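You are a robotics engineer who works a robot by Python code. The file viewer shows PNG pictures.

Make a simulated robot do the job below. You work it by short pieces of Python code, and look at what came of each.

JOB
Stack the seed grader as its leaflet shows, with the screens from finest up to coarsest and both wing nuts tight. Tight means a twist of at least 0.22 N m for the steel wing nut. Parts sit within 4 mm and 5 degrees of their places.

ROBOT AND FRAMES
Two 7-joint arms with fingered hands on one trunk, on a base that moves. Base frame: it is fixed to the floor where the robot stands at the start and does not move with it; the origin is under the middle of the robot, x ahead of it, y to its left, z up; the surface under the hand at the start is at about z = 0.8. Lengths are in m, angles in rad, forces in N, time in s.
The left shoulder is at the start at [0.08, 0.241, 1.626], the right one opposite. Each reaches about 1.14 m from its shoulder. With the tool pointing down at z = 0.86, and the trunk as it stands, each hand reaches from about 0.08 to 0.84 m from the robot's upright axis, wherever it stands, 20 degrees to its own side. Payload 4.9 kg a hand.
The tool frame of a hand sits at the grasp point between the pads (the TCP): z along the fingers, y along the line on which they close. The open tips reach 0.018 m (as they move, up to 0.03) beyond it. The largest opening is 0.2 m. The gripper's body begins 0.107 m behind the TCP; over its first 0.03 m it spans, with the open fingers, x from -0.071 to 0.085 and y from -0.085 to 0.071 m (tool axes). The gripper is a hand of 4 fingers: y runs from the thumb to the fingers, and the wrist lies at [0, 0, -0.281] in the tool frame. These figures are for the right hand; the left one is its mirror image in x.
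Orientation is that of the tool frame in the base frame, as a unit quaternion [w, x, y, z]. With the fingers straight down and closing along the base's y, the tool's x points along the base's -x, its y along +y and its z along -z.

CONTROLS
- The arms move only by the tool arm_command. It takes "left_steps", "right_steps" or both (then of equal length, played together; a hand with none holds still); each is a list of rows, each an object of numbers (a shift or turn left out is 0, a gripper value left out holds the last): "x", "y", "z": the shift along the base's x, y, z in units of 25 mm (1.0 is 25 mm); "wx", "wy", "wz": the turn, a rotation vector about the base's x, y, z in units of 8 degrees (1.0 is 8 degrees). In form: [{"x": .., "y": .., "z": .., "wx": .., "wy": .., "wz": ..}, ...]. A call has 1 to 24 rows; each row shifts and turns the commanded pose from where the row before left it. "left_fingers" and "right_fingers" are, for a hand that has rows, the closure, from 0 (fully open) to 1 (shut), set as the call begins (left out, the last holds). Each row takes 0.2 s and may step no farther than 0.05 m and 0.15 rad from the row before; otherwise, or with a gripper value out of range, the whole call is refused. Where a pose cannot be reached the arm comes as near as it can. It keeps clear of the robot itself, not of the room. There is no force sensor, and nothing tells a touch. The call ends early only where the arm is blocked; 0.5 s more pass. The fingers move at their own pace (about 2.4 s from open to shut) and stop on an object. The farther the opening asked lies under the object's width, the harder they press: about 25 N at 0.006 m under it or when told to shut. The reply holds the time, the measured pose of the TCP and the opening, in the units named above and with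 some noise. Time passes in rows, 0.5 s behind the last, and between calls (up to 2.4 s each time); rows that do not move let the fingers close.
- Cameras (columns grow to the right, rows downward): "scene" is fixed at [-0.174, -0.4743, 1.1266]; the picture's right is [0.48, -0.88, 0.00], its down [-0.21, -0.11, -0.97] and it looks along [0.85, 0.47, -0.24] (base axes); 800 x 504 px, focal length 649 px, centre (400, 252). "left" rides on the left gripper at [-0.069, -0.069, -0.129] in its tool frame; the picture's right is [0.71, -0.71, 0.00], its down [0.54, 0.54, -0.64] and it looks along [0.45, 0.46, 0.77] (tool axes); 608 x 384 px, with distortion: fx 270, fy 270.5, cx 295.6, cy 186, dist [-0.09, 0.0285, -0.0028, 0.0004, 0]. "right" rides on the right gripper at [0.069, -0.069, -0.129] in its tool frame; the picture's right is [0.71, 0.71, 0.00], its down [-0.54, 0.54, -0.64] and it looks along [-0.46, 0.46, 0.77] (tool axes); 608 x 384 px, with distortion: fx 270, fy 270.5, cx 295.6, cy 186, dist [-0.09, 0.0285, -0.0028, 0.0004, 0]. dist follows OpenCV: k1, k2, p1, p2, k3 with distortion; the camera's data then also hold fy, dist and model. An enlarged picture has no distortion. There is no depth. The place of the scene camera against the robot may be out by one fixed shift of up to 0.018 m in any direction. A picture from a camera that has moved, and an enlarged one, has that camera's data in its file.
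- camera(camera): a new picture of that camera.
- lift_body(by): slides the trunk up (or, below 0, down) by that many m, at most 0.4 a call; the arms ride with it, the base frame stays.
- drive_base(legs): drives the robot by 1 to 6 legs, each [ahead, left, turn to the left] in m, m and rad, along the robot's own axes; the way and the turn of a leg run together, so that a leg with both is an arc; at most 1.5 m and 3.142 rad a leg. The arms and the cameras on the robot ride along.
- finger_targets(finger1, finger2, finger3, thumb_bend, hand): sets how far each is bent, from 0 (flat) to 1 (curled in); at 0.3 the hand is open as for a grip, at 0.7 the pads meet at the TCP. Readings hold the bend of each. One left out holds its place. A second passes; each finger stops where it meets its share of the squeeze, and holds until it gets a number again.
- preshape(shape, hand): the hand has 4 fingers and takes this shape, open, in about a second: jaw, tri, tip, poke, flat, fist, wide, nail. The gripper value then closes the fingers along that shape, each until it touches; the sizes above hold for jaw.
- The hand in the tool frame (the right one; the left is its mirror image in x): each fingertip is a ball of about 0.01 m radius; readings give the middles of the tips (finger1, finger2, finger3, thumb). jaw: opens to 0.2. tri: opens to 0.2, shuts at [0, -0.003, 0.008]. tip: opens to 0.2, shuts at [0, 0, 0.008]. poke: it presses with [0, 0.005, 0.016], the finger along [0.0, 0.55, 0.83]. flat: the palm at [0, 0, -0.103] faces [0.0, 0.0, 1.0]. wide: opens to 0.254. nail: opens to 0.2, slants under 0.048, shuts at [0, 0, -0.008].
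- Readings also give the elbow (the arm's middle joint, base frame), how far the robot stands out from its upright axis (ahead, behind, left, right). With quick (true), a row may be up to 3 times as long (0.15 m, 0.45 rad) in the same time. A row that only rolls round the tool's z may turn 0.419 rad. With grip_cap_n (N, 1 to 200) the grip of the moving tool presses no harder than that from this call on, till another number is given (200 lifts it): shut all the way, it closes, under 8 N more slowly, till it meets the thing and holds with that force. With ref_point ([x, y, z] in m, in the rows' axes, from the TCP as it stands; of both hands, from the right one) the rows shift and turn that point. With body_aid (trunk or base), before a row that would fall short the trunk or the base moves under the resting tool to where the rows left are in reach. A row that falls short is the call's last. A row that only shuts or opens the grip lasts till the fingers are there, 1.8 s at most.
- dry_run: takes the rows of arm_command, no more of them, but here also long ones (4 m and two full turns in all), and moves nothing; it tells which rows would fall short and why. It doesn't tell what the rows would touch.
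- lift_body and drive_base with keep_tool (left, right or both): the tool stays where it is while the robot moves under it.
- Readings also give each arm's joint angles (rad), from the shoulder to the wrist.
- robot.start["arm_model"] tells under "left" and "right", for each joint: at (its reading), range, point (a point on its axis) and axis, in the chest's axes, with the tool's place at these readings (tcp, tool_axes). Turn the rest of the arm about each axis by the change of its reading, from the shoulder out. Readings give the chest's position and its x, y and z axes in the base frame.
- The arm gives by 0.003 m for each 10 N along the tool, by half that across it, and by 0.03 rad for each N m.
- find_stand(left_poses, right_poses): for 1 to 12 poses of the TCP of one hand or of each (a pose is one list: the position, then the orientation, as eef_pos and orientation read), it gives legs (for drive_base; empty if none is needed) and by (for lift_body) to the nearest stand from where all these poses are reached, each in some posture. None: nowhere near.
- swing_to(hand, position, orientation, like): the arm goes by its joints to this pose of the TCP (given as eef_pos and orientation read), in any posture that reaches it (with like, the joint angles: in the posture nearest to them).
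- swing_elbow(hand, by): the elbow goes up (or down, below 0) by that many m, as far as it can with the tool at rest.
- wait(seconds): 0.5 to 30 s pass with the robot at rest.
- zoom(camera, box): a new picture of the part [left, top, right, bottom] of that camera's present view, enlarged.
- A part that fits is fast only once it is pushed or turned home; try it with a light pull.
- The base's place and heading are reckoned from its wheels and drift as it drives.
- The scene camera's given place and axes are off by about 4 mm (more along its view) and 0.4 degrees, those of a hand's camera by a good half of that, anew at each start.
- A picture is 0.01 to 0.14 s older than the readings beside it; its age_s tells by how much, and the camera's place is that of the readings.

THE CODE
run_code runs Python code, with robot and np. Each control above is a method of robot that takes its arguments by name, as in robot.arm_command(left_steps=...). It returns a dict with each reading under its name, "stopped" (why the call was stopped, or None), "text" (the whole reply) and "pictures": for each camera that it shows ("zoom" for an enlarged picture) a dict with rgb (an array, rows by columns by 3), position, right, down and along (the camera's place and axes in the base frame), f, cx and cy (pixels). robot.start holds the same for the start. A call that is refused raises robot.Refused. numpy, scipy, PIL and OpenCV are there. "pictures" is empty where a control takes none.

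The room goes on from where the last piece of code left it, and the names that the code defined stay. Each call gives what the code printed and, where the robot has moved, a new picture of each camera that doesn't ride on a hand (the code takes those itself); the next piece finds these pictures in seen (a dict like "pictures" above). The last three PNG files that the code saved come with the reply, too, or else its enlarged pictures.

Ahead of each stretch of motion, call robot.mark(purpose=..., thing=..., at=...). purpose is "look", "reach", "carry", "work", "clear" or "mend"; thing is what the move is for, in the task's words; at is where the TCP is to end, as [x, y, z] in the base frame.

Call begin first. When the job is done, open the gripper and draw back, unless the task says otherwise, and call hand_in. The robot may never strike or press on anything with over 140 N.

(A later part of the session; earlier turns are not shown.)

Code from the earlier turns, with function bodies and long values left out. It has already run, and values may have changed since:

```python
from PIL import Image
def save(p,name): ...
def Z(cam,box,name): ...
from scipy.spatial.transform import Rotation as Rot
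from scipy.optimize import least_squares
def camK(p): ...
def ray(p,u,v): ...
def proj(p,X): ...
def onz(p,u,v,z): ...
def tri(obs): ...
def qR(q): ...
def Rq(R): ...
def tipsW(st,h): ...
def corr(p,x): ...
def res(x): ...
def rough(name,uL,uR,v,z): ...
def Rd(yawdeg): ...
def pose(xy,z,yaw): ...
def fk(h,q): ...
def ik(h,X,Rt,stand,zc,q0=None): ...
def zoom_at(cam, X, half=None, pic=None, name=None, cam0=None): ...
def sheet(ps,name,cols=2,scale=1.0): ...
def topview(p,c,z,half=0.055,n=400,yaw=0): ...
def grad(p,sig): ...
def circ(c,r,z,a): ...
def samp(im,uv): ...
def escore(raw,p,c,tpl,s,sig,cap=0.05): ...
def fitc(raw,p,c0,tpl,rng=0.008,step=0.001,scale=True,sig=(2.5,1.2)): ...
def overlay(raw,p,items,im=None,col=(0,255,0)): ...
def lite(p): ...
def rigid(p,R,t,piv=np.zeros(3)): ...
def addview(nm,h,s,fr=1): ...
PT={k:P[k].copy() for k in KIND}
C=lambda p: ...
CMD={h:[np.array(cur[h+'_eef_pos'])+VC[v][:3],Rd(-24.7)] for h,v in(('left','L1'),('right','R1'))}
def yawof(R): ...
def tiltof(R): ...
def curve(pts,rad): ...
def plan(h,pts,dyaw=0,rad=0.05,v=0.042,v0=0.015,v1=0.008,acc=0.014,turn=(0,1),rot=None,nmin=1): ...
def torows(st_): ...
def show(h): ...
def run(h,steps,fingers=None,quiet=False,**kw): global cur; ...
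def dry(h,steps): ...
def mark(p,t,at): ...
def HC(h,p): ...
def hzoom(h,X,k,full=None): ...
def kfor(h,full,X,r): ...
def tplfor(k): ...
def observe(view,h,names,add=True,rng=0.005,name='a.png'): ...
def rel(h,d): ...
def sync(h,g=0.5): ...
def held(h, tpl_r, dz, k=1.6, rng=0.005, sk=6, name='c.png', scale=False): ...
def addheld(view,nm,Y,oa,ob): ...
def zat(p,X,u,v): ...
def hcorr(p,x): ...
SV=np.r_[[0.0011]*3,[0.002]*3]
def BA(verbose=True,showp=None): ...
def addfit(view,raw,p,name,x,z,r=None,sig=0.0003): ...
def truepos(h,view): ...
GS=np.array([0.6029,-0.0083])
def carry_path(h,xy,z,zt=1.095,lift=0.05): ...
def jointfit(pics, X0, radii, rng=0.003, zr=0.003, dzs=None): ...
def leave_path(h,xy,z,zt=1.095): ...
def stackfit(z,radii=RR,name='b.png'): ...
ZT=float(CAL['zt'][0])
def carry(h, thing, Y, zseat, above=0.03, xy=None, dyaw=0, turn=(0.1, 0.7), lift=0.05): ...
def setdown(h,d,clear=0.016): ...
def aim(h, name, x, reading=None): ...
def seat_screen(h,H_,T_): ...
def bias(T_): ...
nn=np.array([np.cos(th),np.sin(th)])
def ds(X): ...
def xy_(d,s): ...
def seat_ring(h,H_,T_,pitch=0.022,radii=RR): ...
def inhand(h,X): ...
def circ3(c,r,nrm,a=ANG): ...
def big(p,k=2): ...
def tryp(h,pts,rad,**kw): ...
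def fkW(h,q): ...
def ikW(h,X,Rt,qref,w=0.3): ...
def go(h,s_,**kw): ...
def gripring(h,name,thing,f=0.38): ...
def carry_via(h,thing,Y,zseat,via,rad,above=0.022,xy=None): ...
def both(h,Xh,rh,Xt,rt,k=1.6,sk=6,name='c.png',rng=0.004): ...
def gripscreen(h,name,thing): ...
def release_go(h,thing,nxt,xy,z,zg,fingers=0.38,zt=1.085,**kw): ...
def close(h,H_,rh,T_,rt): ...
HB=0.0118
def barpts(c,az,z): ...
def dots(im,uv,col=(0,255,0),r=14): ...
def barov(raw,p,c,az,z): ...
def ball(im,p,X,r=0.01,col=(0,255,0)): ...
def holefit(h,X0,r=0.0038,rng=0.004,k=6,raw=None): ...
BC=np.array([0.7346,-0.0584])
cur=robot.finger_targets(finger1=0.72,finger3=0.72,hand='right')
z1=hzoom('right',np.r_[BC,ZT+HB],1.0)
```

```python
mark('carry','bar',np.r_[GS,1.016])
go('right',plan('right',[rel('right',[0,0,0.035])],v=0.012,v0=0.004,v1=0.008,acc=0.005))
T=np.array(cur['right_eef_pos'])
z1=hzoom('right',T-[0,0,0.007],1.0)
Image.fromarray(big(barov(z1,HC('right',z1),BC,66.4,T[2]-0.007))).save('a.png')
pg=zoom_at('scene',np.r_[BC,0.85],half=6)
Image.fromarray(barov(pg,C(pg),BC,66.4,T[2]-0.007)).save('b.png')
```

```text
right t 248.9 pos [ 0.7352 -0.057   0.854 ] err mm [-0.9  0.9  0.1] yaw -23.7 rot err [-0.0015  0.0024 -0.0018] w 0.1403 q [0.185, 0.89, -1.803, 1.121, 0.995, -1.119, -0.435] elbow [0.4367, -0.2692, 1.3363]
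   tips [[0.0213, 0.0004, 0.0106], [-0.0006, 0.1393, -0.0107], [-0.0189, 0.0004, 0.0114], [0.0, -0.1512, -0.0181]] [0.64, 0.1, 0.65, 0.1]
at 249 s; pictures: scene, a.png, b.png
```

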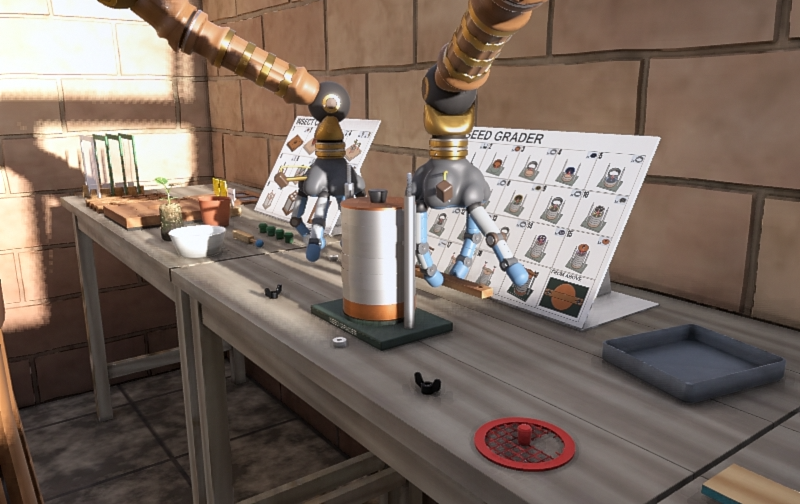

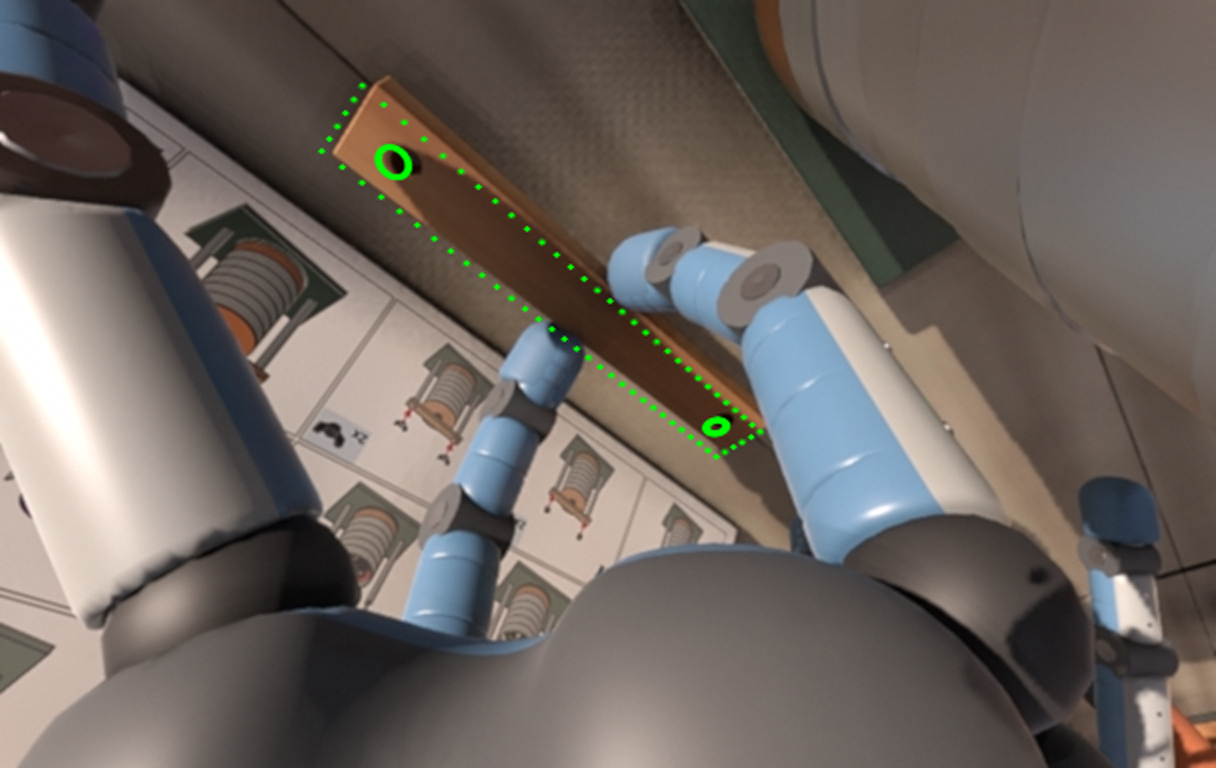

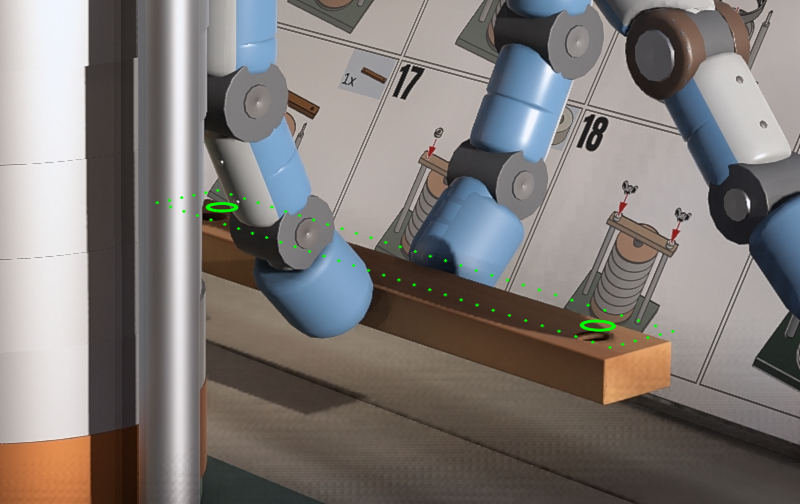

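```python
RM=(PT['rodL']+PT['rodR'])[:2]/2;ZR=float(PT['rodR'][2])
sync('right',0.6);c=CMD['right'][0].copy()
boff=np.array([-0.0012,0.0005])
t=RM-boff
s_=plan('right',[np.r_[c[:2]+0.006*nn,1.085],np.r_[t,1.085],np.r_[t,ZR+0.005+0.0118+0.0095]],rad=[0.04,0.025],v=0.03,acc=0.008,v0=0.008,v1=0.004,dyaw=-1.5)
go('right',s_)
T=np.array(cur['right_eef_pos'])
a=robot.camera(camera='right')['pictures']['right']
Image.fromarray(big(barov(a,HC('right',a),RM,64.84,T[2]-0.0095))).save('a.png')
pg=zoom_at('scene',np.r_[RM,1.03],half=6)
Image.fromarray(big(barov(pg,C(pg),RM,64.84,T[2]-0.0095))).save('b.png')
```

```text
right t 253.1 pos [ 0.6032 -0.0083  1.0523] err mm [-1.  -0.  -0.8] yaw -24.8 rot err [ 0.002  -0.0004  0.004 ] w 0.1403 q [0.445, 1.04, -1.89, 1.937, 0.96, -1.496, 0.033] elbow [0.4056, -0.3735, 1.3911]
   tips [[0.0213, 0.0004, 0.0106], [-0.0006, 0.1393, -0.0107], [-0.0189, 0.0004, 0.0114], [0.0, -0.1512, -0.0181]] [0.64, 0.1, 0.65, 0.1]
at 253 s; pictures: scene, a.png, b.png
```

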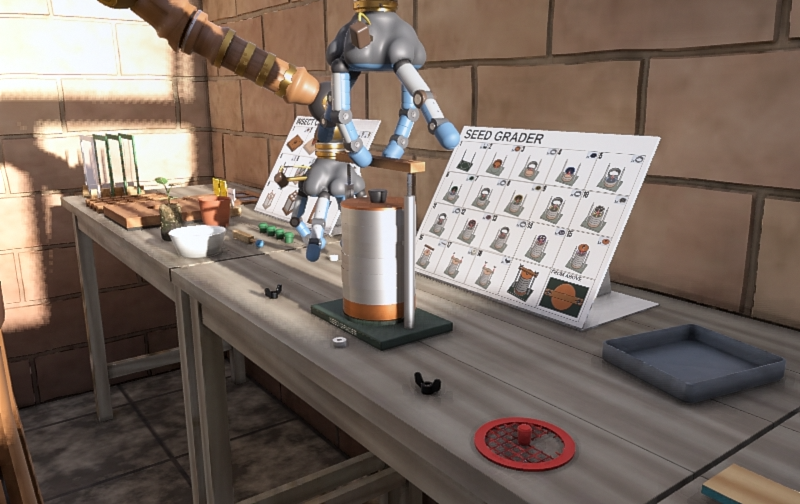

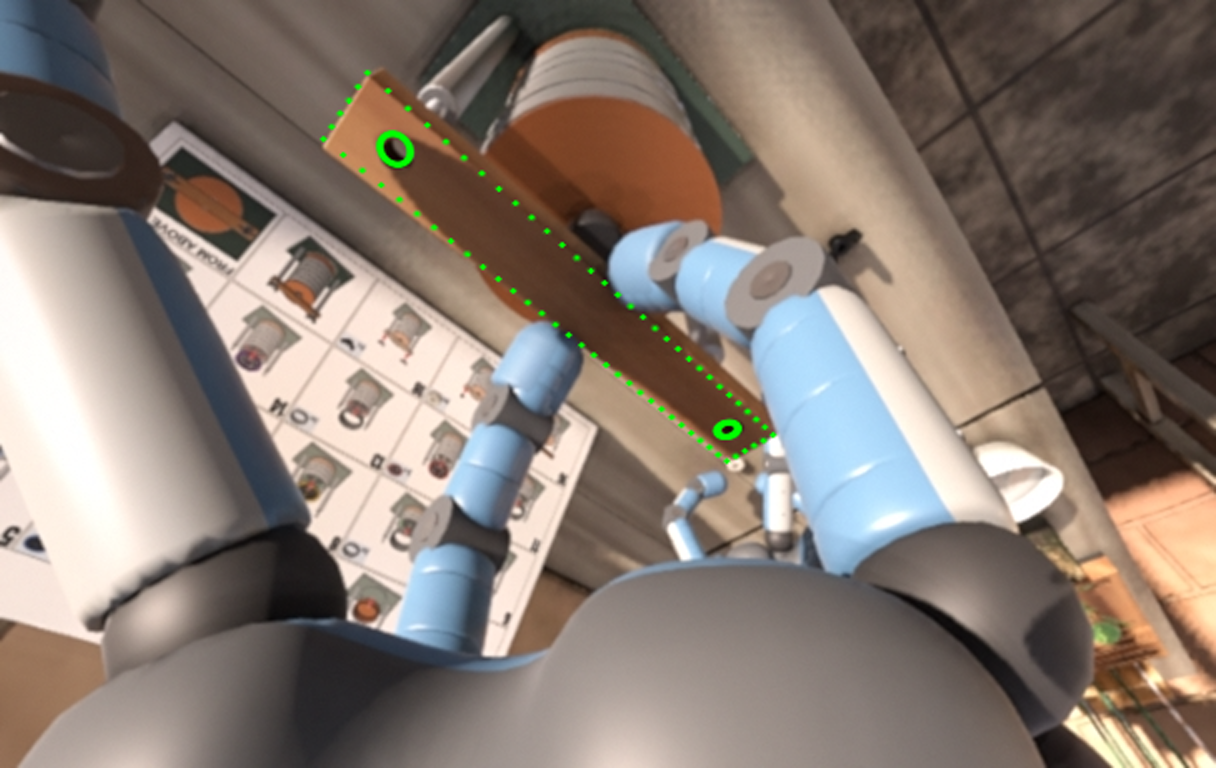

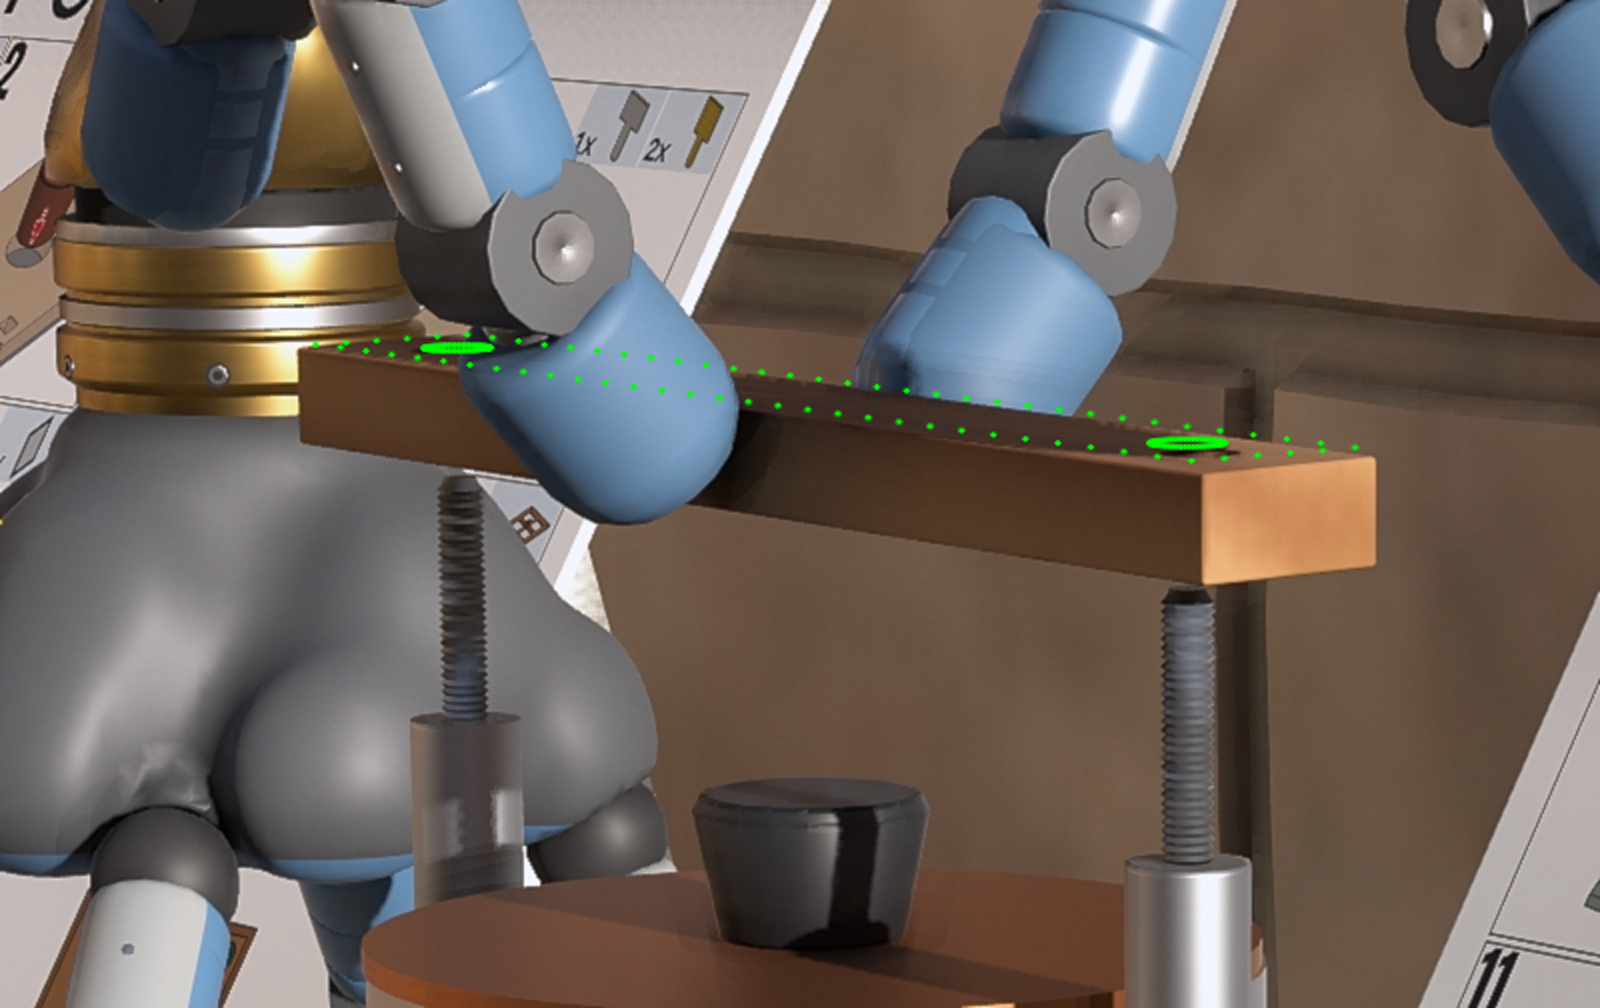

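```python
zb=T[2]-0.0105
zn=hzoom('right',np.r_[PT['rodR'][:2],1.022],5);zf=hzoom('right',np.r_[PT['rodL'][:2],1.022],5)
ims=[]
for z,k in((zn,'rodR'),(zf,'rodL')):
    p=HC('right',z);ims.append(big(overlay(z,p,[(PT[k],0.007,ZR-0.03),(PT[k],0.003,ZR-0.03)],col=(255,0,255),im=overlay(z,p,[(PT[k],0.0045,zb)]))))
    print(k,proj(p,[np.r_[PT[k][:2],zb],np.r_[PT[k][:2],ZR-0.03]])*2)
sheet(ims,'a.png',cols=1)
```

```text
rodR [[532.4976 498.1118]
 [715.1935 290.7194]]
rodL [[642.9803 550.438 ]
 [548.0089 193.0785]]
at 253 s; pictures: a.png
```

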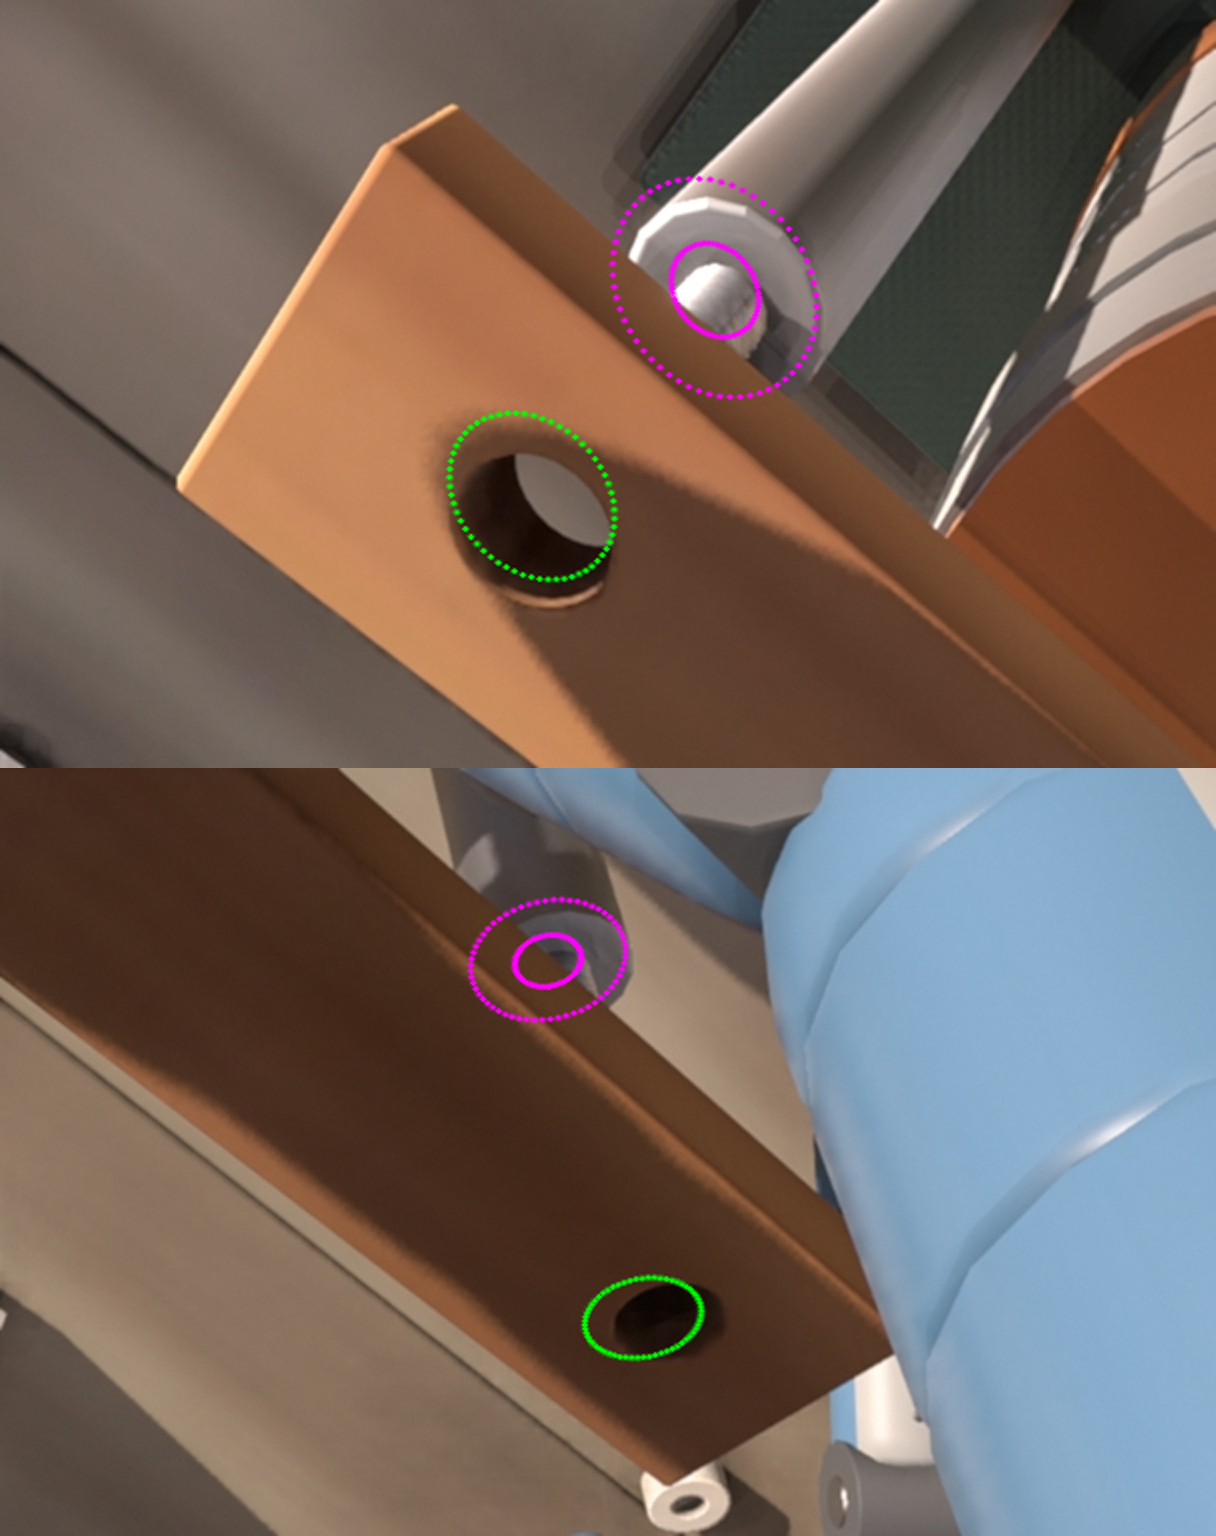

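```python
pS=C(pg);pN=HC('right',zn);pF=HC('right',zf);Tt=np.array(cur['right_eef_pos'])
# bar frame: x along the bar toward the left rod, y toward the robot (near side), z up; origin at the middle of the top
obs=[('S',pS,(-1,1,0),1202,474),('S',pS,(-1,1,-1),1203,584),('S',pS,(-1,-1,0),1376,457),('S',pS,(-1,-1,-1),1375,565),('S',pS,(1,1,0),299,350),('S',pS,(1,1,-1),300,442),
     ('H',pN,(-1,1,0),386,146),('H',pN,(-1,-1,0),178,485),('H',pN,(-1,1,-1),454,103),('H',pF,(1,-1,0),668,718),('H',pF,(1,1,0),890,584),('H',pN,'R',536,524),('H',pF,'L',667,553)]
half=np.linalg.norm(PT['rodL']-PT['rodR'])/2
def fb(x):
    R=Rot.from_euler('z',64.84,degrees=True).as_matrix();R=Rot.from_rotvec(x[3:6]).as_matrix()@R;o=x[:3];r=[]
    Rv=Rot.from_rotvec(x[12:15]).as_matrix()
    cam=lambda t,p:p if t=='S' else rigid(p,Rv,x[9:12],Tt+[0,0,0.1])
    for t,p,l,u,v in obs:
        X=o+R@(np.array([half*(1 if l=='L' else -1),0,0]) if isinstance(l,str) else np.array(l)*x[6:9])
        r+=list((proj(cam(t,p),X)[0]*2-[u,v])/(2 if t=='S' else 4))
    for p,k,u,v in((pN,'rodR',720,308),(pF,'rodL',556,203)):r+=list((proj(cam('H',p),PT[k]-[0,0,0.03])[0]*2-[u,v])/4)
    return np.r_[r,x[9:15]/SV]
so=least_squares(fb,np.r_[RM,zb,0,0,0,0.089,0.012,0.012,np.zeros(6)],x_scale=0.001);x=so.x;print(x,np.round(so.fun,1))
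R=Rot.from_rotvec(x[3:6]).as_matrix()@Rot.from_euler('z',64.84,degrees=True).as_matrix()
for k,sg in(('rodR',-1),('rodL',1)):print(k,'rod - hole bottom mm',np.round((PT[k]-(x[:3]+R@[sg*half,0,-x[8]]))*1000,1))
print('rod tops in scene',proj(pS,[PT['rodR'],PT['rodL']])*2,'euler',Rot.from_matrix(R).as_euler('ZYX',degrees=True))
```

```text
[ 0.6029 -0.0078  1.042   0.0007 -0.0114  0.0186  0.0895  0.0116  0.0115 -0.0007 -0.0007  0.     -0.0005  0.0007  0.0002] [ 0.6  0.3  0.3 -0.3 -1.3  0.5 -0.9 -0.  -0.1 -0.4  0.9  0.4 -0.  -0.2 -0.4 -0.7  0.1  0.2 -1.6  0.3  3.2 -1.4 -0.6  1.5 -1.1  0.5  1.4 -0.4 -1.1 -0.2 -0.6
 -0.7  0.  -0.3  0.4  0.1]
rodR rod - hole bottom mm [-1.3  0.6 -3.3]
rodL rod - hole bottom mm [ 1.2 -0.5 -4.2]
rod tops in scene [[1187.2557  591.9679]
 [ 460.308   479.6054]] euler [65.9071 -0.3114 -0.5774]
at 253 s; pictures: none, as the robot has not moved
```

```python
go('right',[np.array([0,0,-0.001,0,0,np.radians(-1.05)]),np.array([0,0,-0.002,0,0,0]),np.array([0,0,-0.003,0,0,0]),np.array([0,0,-0.004,0,0,0])])
pg=zoom_at('scene',np.r_[RM,1.02],half=6);T=np.array(cur['right_eef_pos'])
Image.fromarray(big(barov(pg,C(pg),RM,64.84,1.032))).save('b.png')
```

```text
right t 254.2 pos [ 0.6025 -0.0087  1.0438] err mm [-1.7 -0.4  0.7] yaw -25.9 rot err [-0.0015  0.0024  0.0039] w 0.1403 q [0.445, 1.037, -1.904, 1.92, 0.951, -1.48, 0.045] elbow [0.4082, -0.3699, 1.3856]
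   tips [[0.0213, 0.0004, 0.0106], [-0.0006, 0.1393, -0.0107], [-0.0189, 0.0004, 0.0114], [0.0, -0.1512, -0.0181]] [0.64, 0.1, 0.65, 0.1]
at 254 s; pictures: scene, b.png
```

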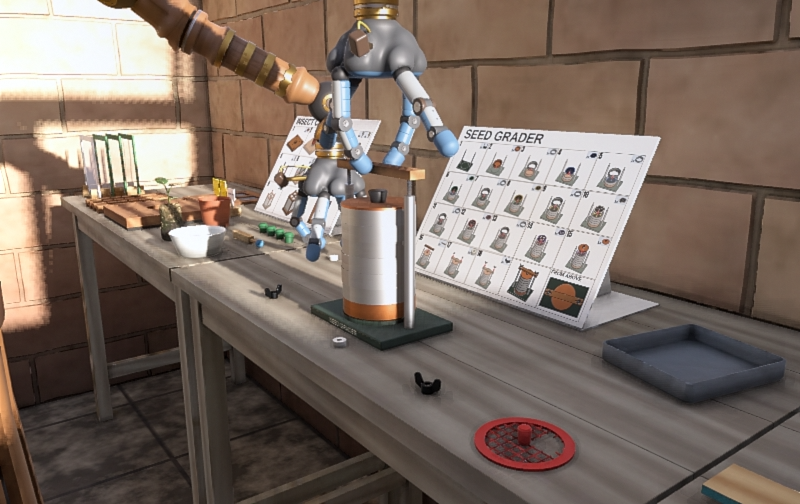

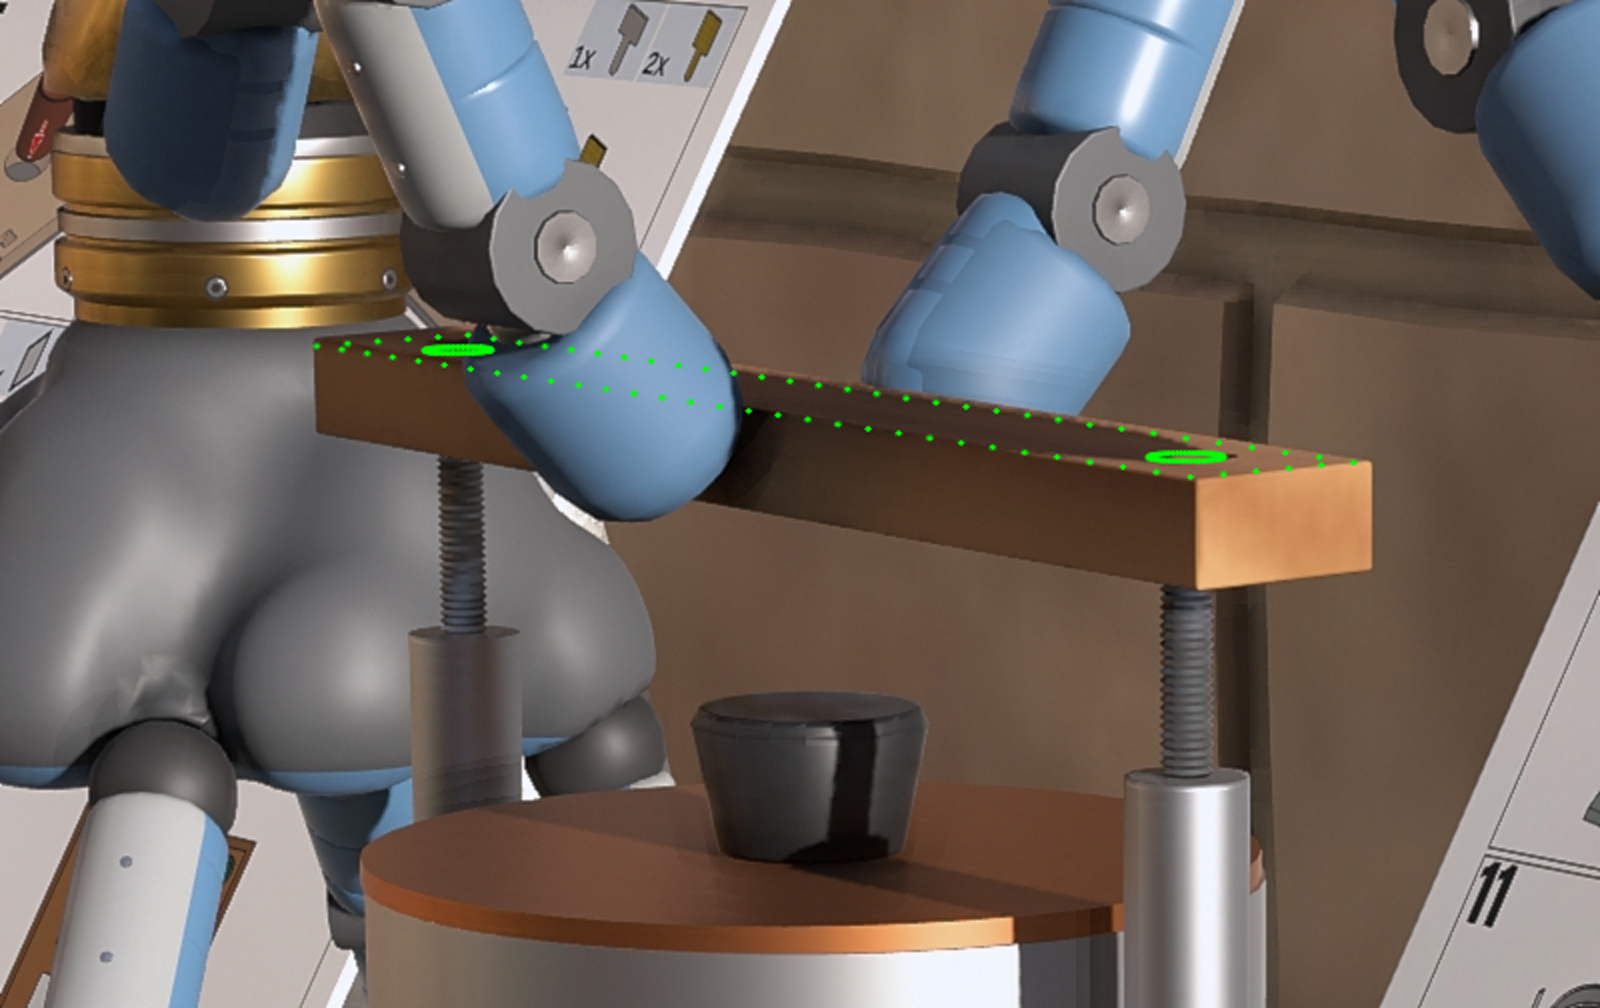

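```python
kz=zat(C(pg),GS,810/2,708/2)[2];print('knob top',kz)
go('right',plan('right',[rel('right',[0,0,-(1.0212-kz)+0.0003])],v=0.007,v0=0.005,v1=0.003,acc=0.003))
pg=zoom_at('scene',np.r_[RM,1.01],half=6);Image.fromarray(big(pg)).save('b.png')
```

```text
knob top 0.9963669525397547
right t 255.5 pos [ 0.6029 -0.0099  1.0196] err mm [-1.3 -1.6  1.1] yaw -25.8 rot err [0.0005 0.0019 0.0058] w 0.1404 q [0.447, 1.011, -1.93, 1.88, 0.923, -1.447, 0.028] elbow [0.3997, -0.3659, 1.3781]
   tips [[0.0213, 0.0004, 0.0106], [-0.0006, 0.1393, -0.0107], [-0.0189, 0.0, 0.0094], [0.0, -0.1512, -0.0181]] [0.64, 0.1, 0.65, 0.1]
at 255 s; pictures: scene, b.png
```

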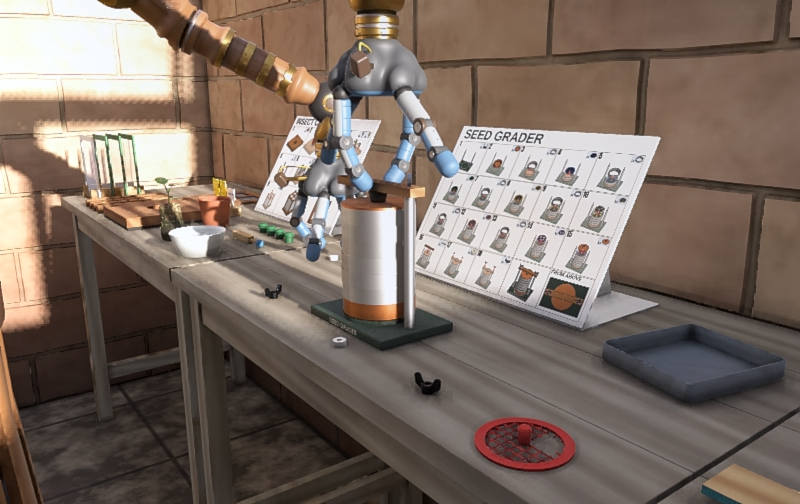

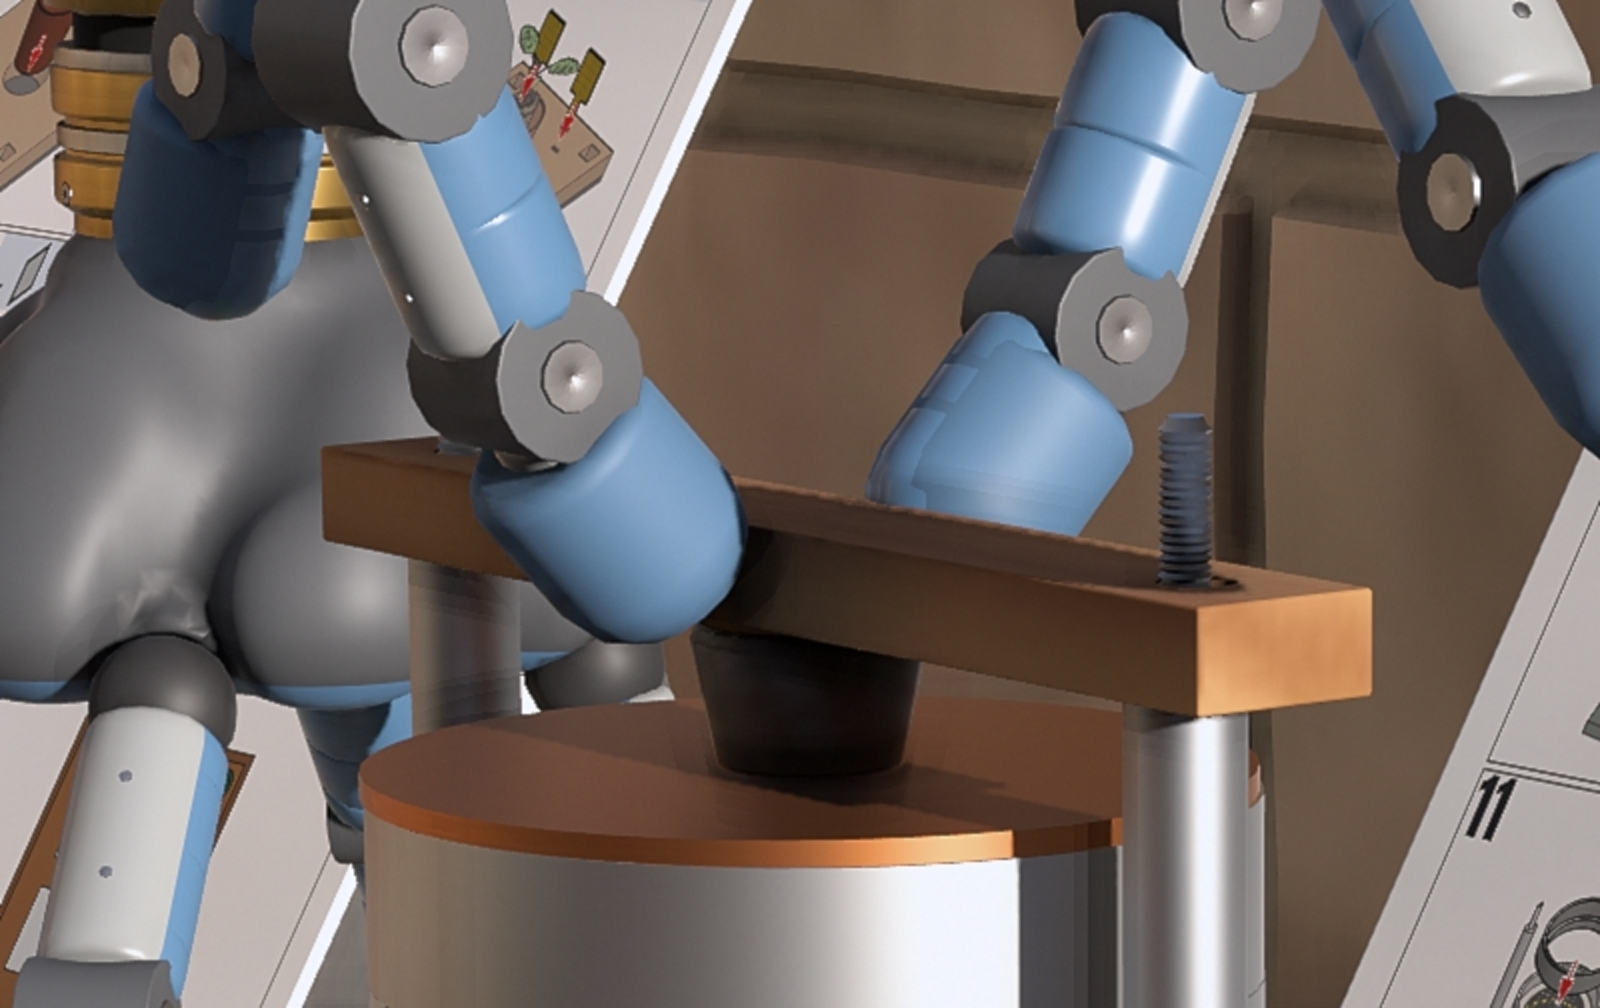

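```python
def Rtilt(yaw,tilt,az):
    # hand's top leans away from azimuth az by tilt degrees
    ax=np.array([np.sin(np.radians(az)),-np.cos(np.radians(az)),0]);return Rot.from_rotvec(ax*np.radians(tilt)).as_matrix()@Rd(yaw)
RW=Rtilt(-114.5,30,-24.5);print(RW,ds(RW[:,2]))
def rotto(h,R): return Rot.from_matrix(R@CMD[h][1].T).as_rotvec()
def tcp_for(X,R,zt=0.009): return np.array(X)-R[:,2]*zt
sync('right',0.5);c=CMD['right'][0].copy()
wN=PT['wN'];print(ds(wN))
hov=tcp_for(np.r_[wN[:2]-0.02*nn,ZT+0.0105+0.06],RW)
s_=plan('right',[np.r_[c[:2],1.085],np.r_[xy_(0.415,0.20),1.085],np.r_[xy_(0.405,0.20),0.95],hov],rad=[0.03,0.05,0.04],v=0.025,v0=0.006,rot=rotto('right',RW),turn=(0.1,0.62))
dry('right',s_)
print(np.round([np.r_[ds(x),x[2]] for x in c+np.cumsum([s[:3] for s in s_],0)],3))
```

```text
[[ 0.4147  0.788   0.455 ]
 [ 0.91   -0.3591 -0.2073]
 [-0.      0.5    -0.866 ]] [0.5 0. ]
[0.458 0.201]
21 rows; every row is in reach
right fingertips at the last pose, as now bent (base frame): [[0.491, 0.02, 0.87], [0.583, -0.045, 0.957], [0.474, -0.017, 0.871], [0.351, 0.061, 0.819]]
[[0.553 0.242 1.031]
 [0.553 0.242 1.055]
 [0.55  0.241 1.072]
 [0.538 0.237 1.083]
 [0.523 0.233 1.085]
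 [0.507 0.228 1.085]
 [0.491 0.223 1.085]
 [0.475 0.218 1.085]
 [0.459 0.214 1.085]
 [0.444 0.209 1.082]
 [0.43  0.205 1.075]
 [0.419 0.202 1.063]
 [0.413 0.2   1.048]
 [0.411 0.2   1.032]
 [0.409 0.2   1.01 ]
 [0.408 0.2   0.986]
 [0.408 0.2   0.962]
 [0.412 0.2   0.938]
 [0.419 0.2   0.915]
 [0.428 0.201 0.893]
 [0.433 0.201 0.88 ]]
at 255 s; pictures: scene
```

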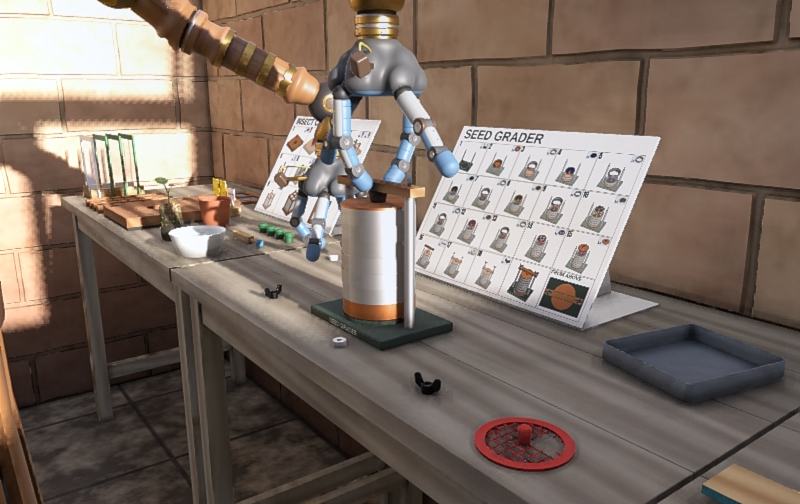

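```python
mark('clear','bar',np.r_[xy_(0.41,0.2),1.03])
cur=robot.finger_targets(finger1=0.635,finger3=0.635,finger2=0.665,hand='right');show('right')
s_=plan('right',[np.r_[c[:2],1.085],np.r_[xy_(0.42,0.20),1.085],np.r_[xy_(0.41,0.20),1.03]],rad=[0.03,0.04],v=0.025,v0=0.006,rot=rotto('right',RW),turn=(0.15,1.0))
go('right',s_)
pg=zoom_at('scene',np.r_[RM,1.01],half=6,name='b.png')
a=robot.camera(camera='right')['pictures']['right'];Image.fromarray(big(a)).save('a.png')
```

```text
right t 256.7 pos [ 0.6028 -0.01    1.0192] err mm [-0.8 -0.9  0.1] yaw -25.9 rot err [0.0005 0.0019 0.0039] w 0.1418 q [0.447, 1.011, -1.93, 1.88, 0.922, -1.447, 0.028] elbow [0.3997, -0.3659, 1.3781]
   tips [[0.0291, 0.0004, 0.0102], [0.0003, 0.1166, 0.0043], [-0.0278, 0.0001, 0.0098], [0.0, -0.1512, -0.0181]] [0.61, 0.26, 0.62, 0.1]
right t 260.2 pos [0.4559 0.0108 1.0293] err mm [-0.1 -1.2 -0.7] yaw -114.5 rot err [-0.0001 -0.005   0.    ] w 0.1407 q [0.918, 0.625, -2.52, 2.276, -0.183, -1.801, 1.644] elbow [0.2097, -0.3264, 1.2426]
   tips [[0.0271, -0.0003, 0.0081], [-0.0001, 0.0412, 0.0136], [-0.0276, -0.0009, 0.0085], [0.0004, -0.1516, -0.0189]] [0.63, 0.56, 0.63, 0.1]
at 260 s; pictures: scene, b.png, a.png
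```

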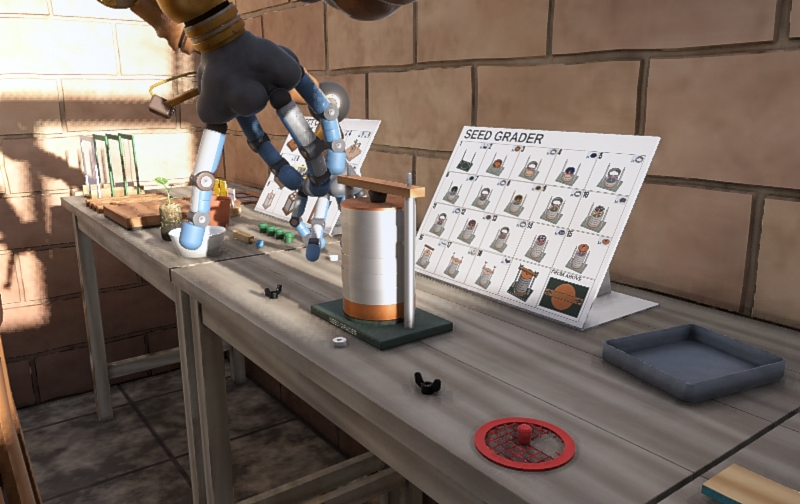

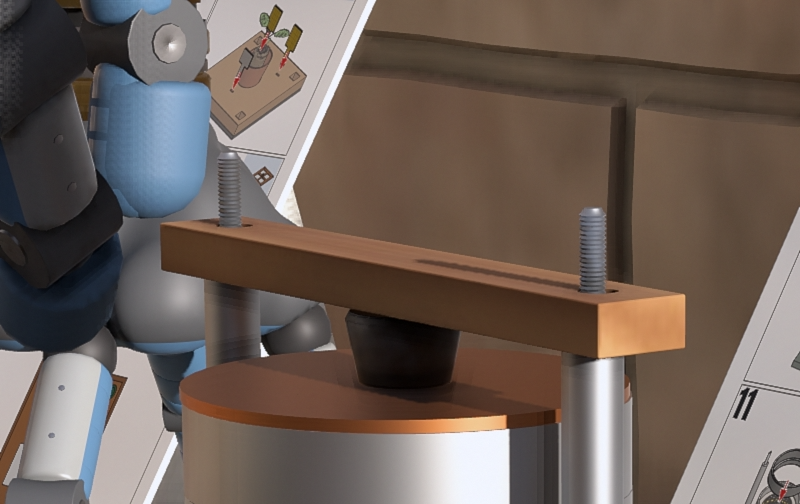

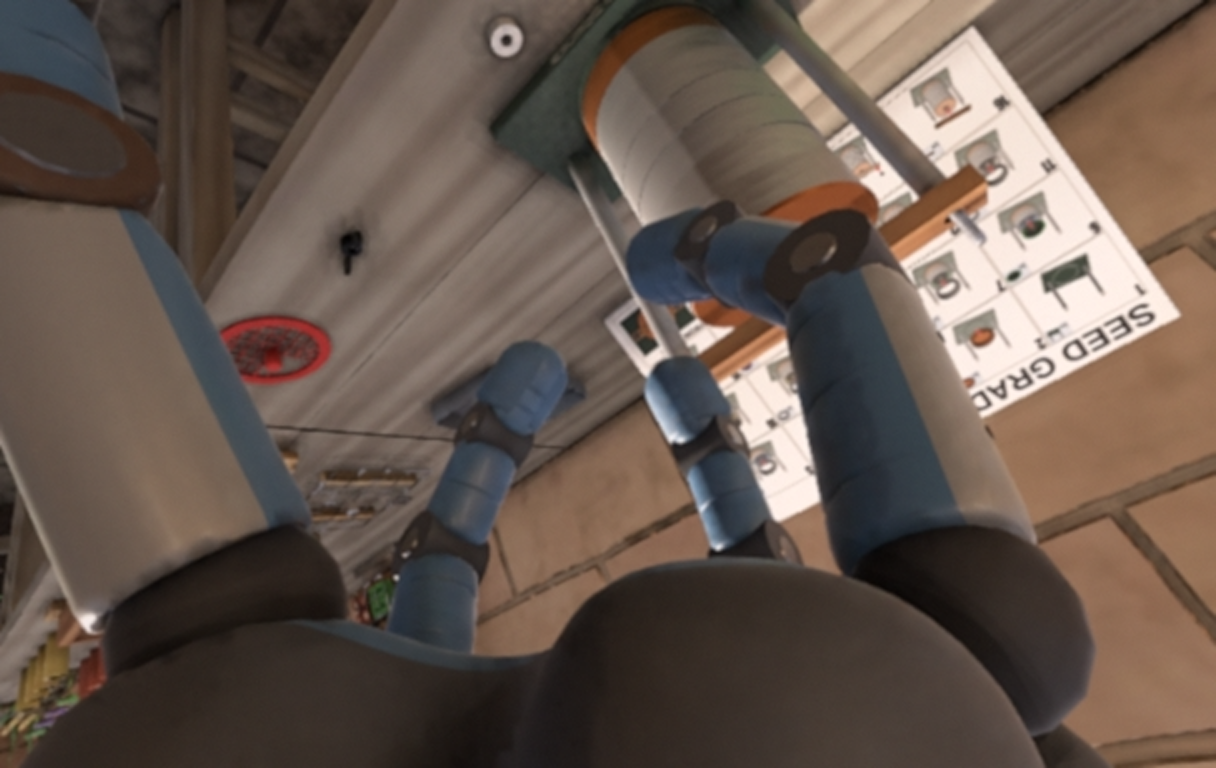

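```python
mark('reach','near spacer',tcp_for(np.r_[wN[:2],ZT+0.0105],RW))
hov=tcp_for(np.r_[wN[:2]-0.004*nn,ZT+0.0105+0.025],RW)
go('right',plan('right',[np.r_[xy_(0.418,0.201),0.905],hov],rad=0.05,v=0.028,v1=0.005))
oR=observe('R23','right',['wN'],add=False)
T=np.array(cur['right_eef_pos'])
pg=zoom_at('scene',T+[0,0,0.02],half=4,name='b.png')
a=hzoom('right',np.r_[wN[:2],0.82],1.5);Image.fromarray(big(a)).save('c.png')
print(tipsW(cur,'right'))
```

```text
right t 262.2 pos [ 0.494  -0.0033  0.843 ] err mm [ 1.7  0.2 -1.7] yaw -114.6 rot err [-0.0007 -0.003  -0.0015] w 0.1407 q [0.866, 0.572, -2.524, 1.778, -0.206, -1.381, 1.768] elbow [0.2122, -0.303, 1.2321]
   tips [[0.0271, -0.0003, 0.0081], [0.0007, 0.0201, 0.0087], [-0.0276, -0.0009, 0.0085], [0.0004, -0.1516, -0.0189]] [0.63, 0.66, 0.63, 0.1]
wN d mm [ 0.8 -1. ] scale 1.000 score 0.63
[[ 0.5087  0.0198  0.8359]
 [ 0.5141 -0.0117  0.8456]
 [ 0.4857 -0.0298  0.8352]
 [ 0.3664  0.0556  0.7831]]
at 262 s; pictures: scene, a.png, b.png, c.png
```

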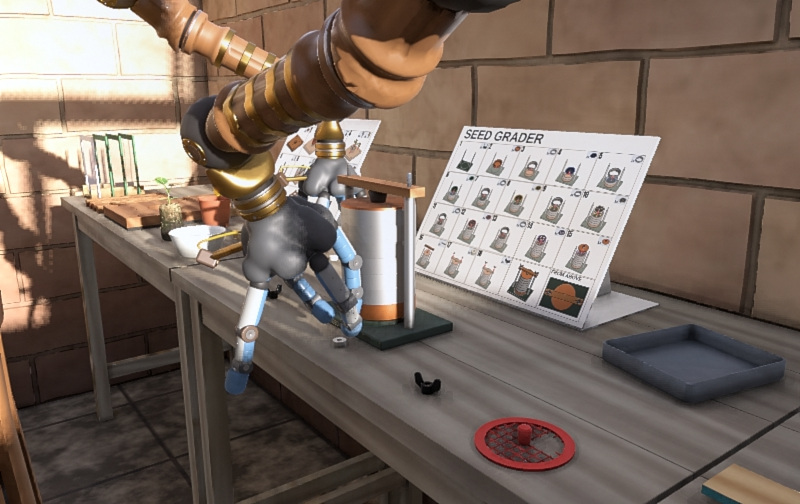

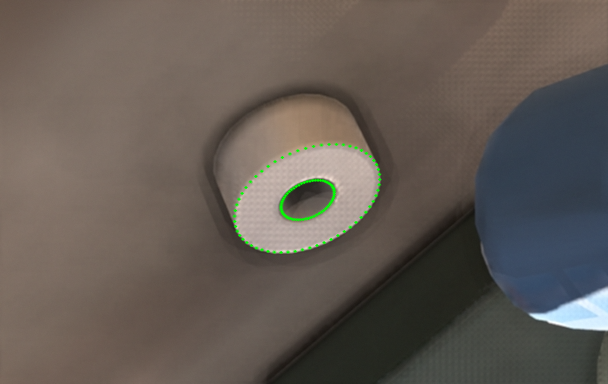

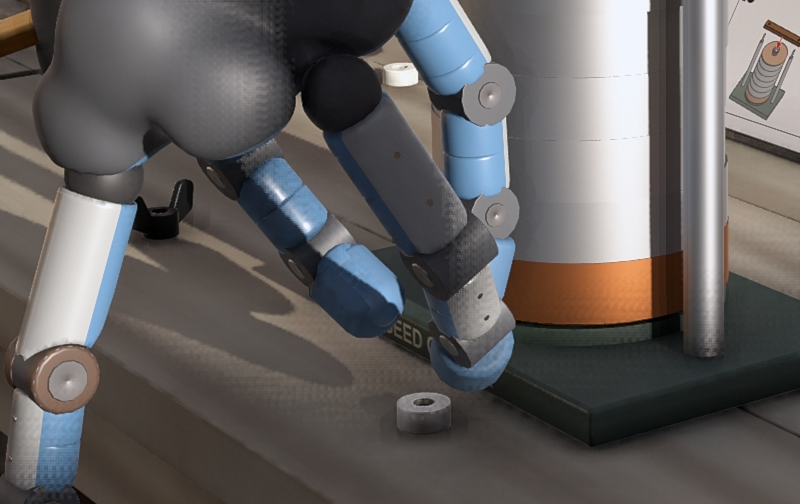

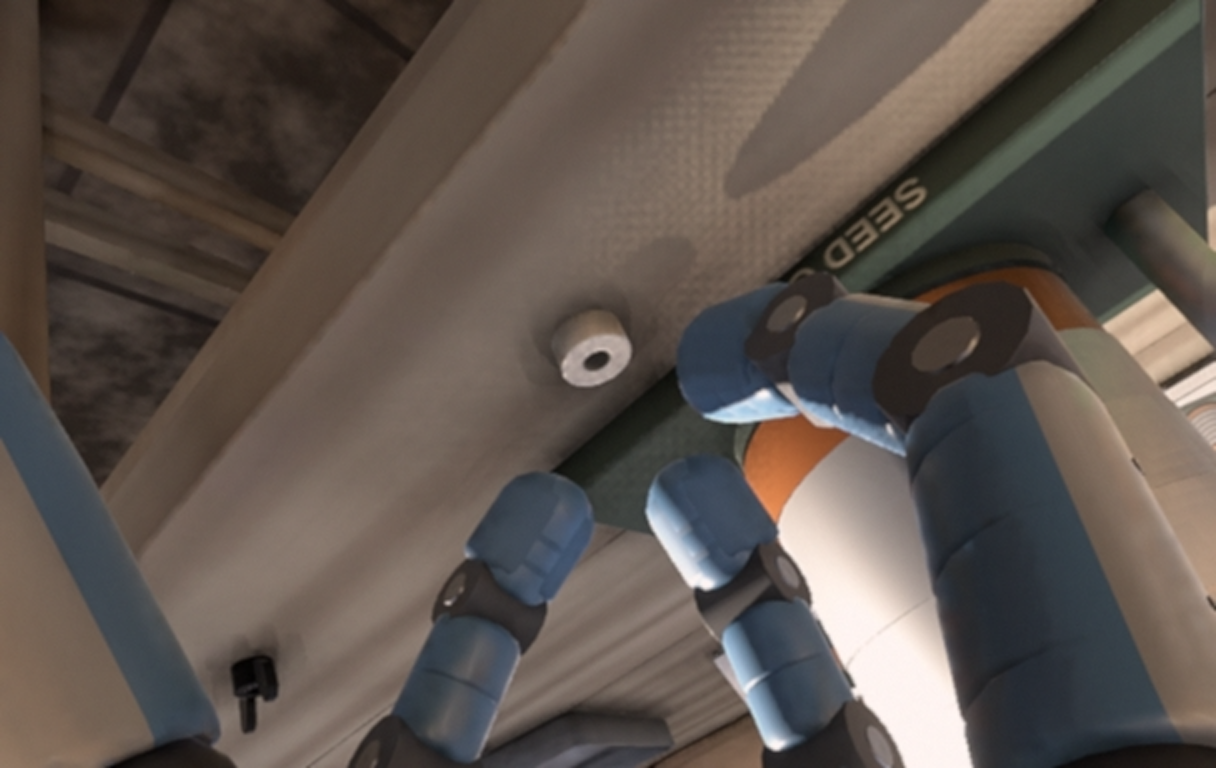

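```python
go('right',plan('right',[rel('right',[0.0028,-0.0024,-0.012]),rel('right',[0.0028,-0.0024,-0.0236])],rad=0.006,v=0.009,v0=0.008,v1=0.003,acc=0.003))
tw=tipsW(cur,'right');print(tw,(tw[0]+tw[2])/2)
pg=zoom_at('scene',np.r_[wN[:2],0.82],half=6);im=np.asarray(pg['rgb']).astype(np.uint8).copy()
for X in tw[:3]:ball(im,C(pg),X)
Image.fromarray(big(im)).save('b.png')
a=hzoom('right',np.r_[wN[:2],0.81],3.5);im=np.asarray(a['rgb']).astype(np.uint8).copy();p=HC('right',a)
for X in tw[:3]:ball(im,p,X)
m=(tw[0]+tw[2])/2
Image.fromarray(big(overlay(a,p,[(m,0.009,wN[2])],im=im))).save('a.png')
```

```text
right t 263.4 pos [ 0.4954 -0.0058  0.8201] err mm [ 0.3  0.1 -1. ] yaw -114.3 rot err [0.0005 0.0013 0.003 ] w 0.1407 q [0.859, 0.557, -2.522, 1.712, -0.216, -1.33, 1.782] elbow [0.2148, -0.3038, 1.2287]
   tips [[0.0271, -0.0003, 0.0081], [0.0007, 0.0201, 0.0087], [-0.0276, -0.0009, 0.0085], [0.0004, -0.1516, -0.0189]] [0.63, 0.66, 0.63, 0.1]
[[ 0.51    0.0173  0.8129]
 [ 0.5155 -0.0141  0.8226]
 [ 0.4872 -0.0324  0.8123]
 [ 0.3673  0.0526  0.7609]] [ 0.4986 -0.0075  0.8126]
at 263 s; pictures: scene, b.png, a.png
```

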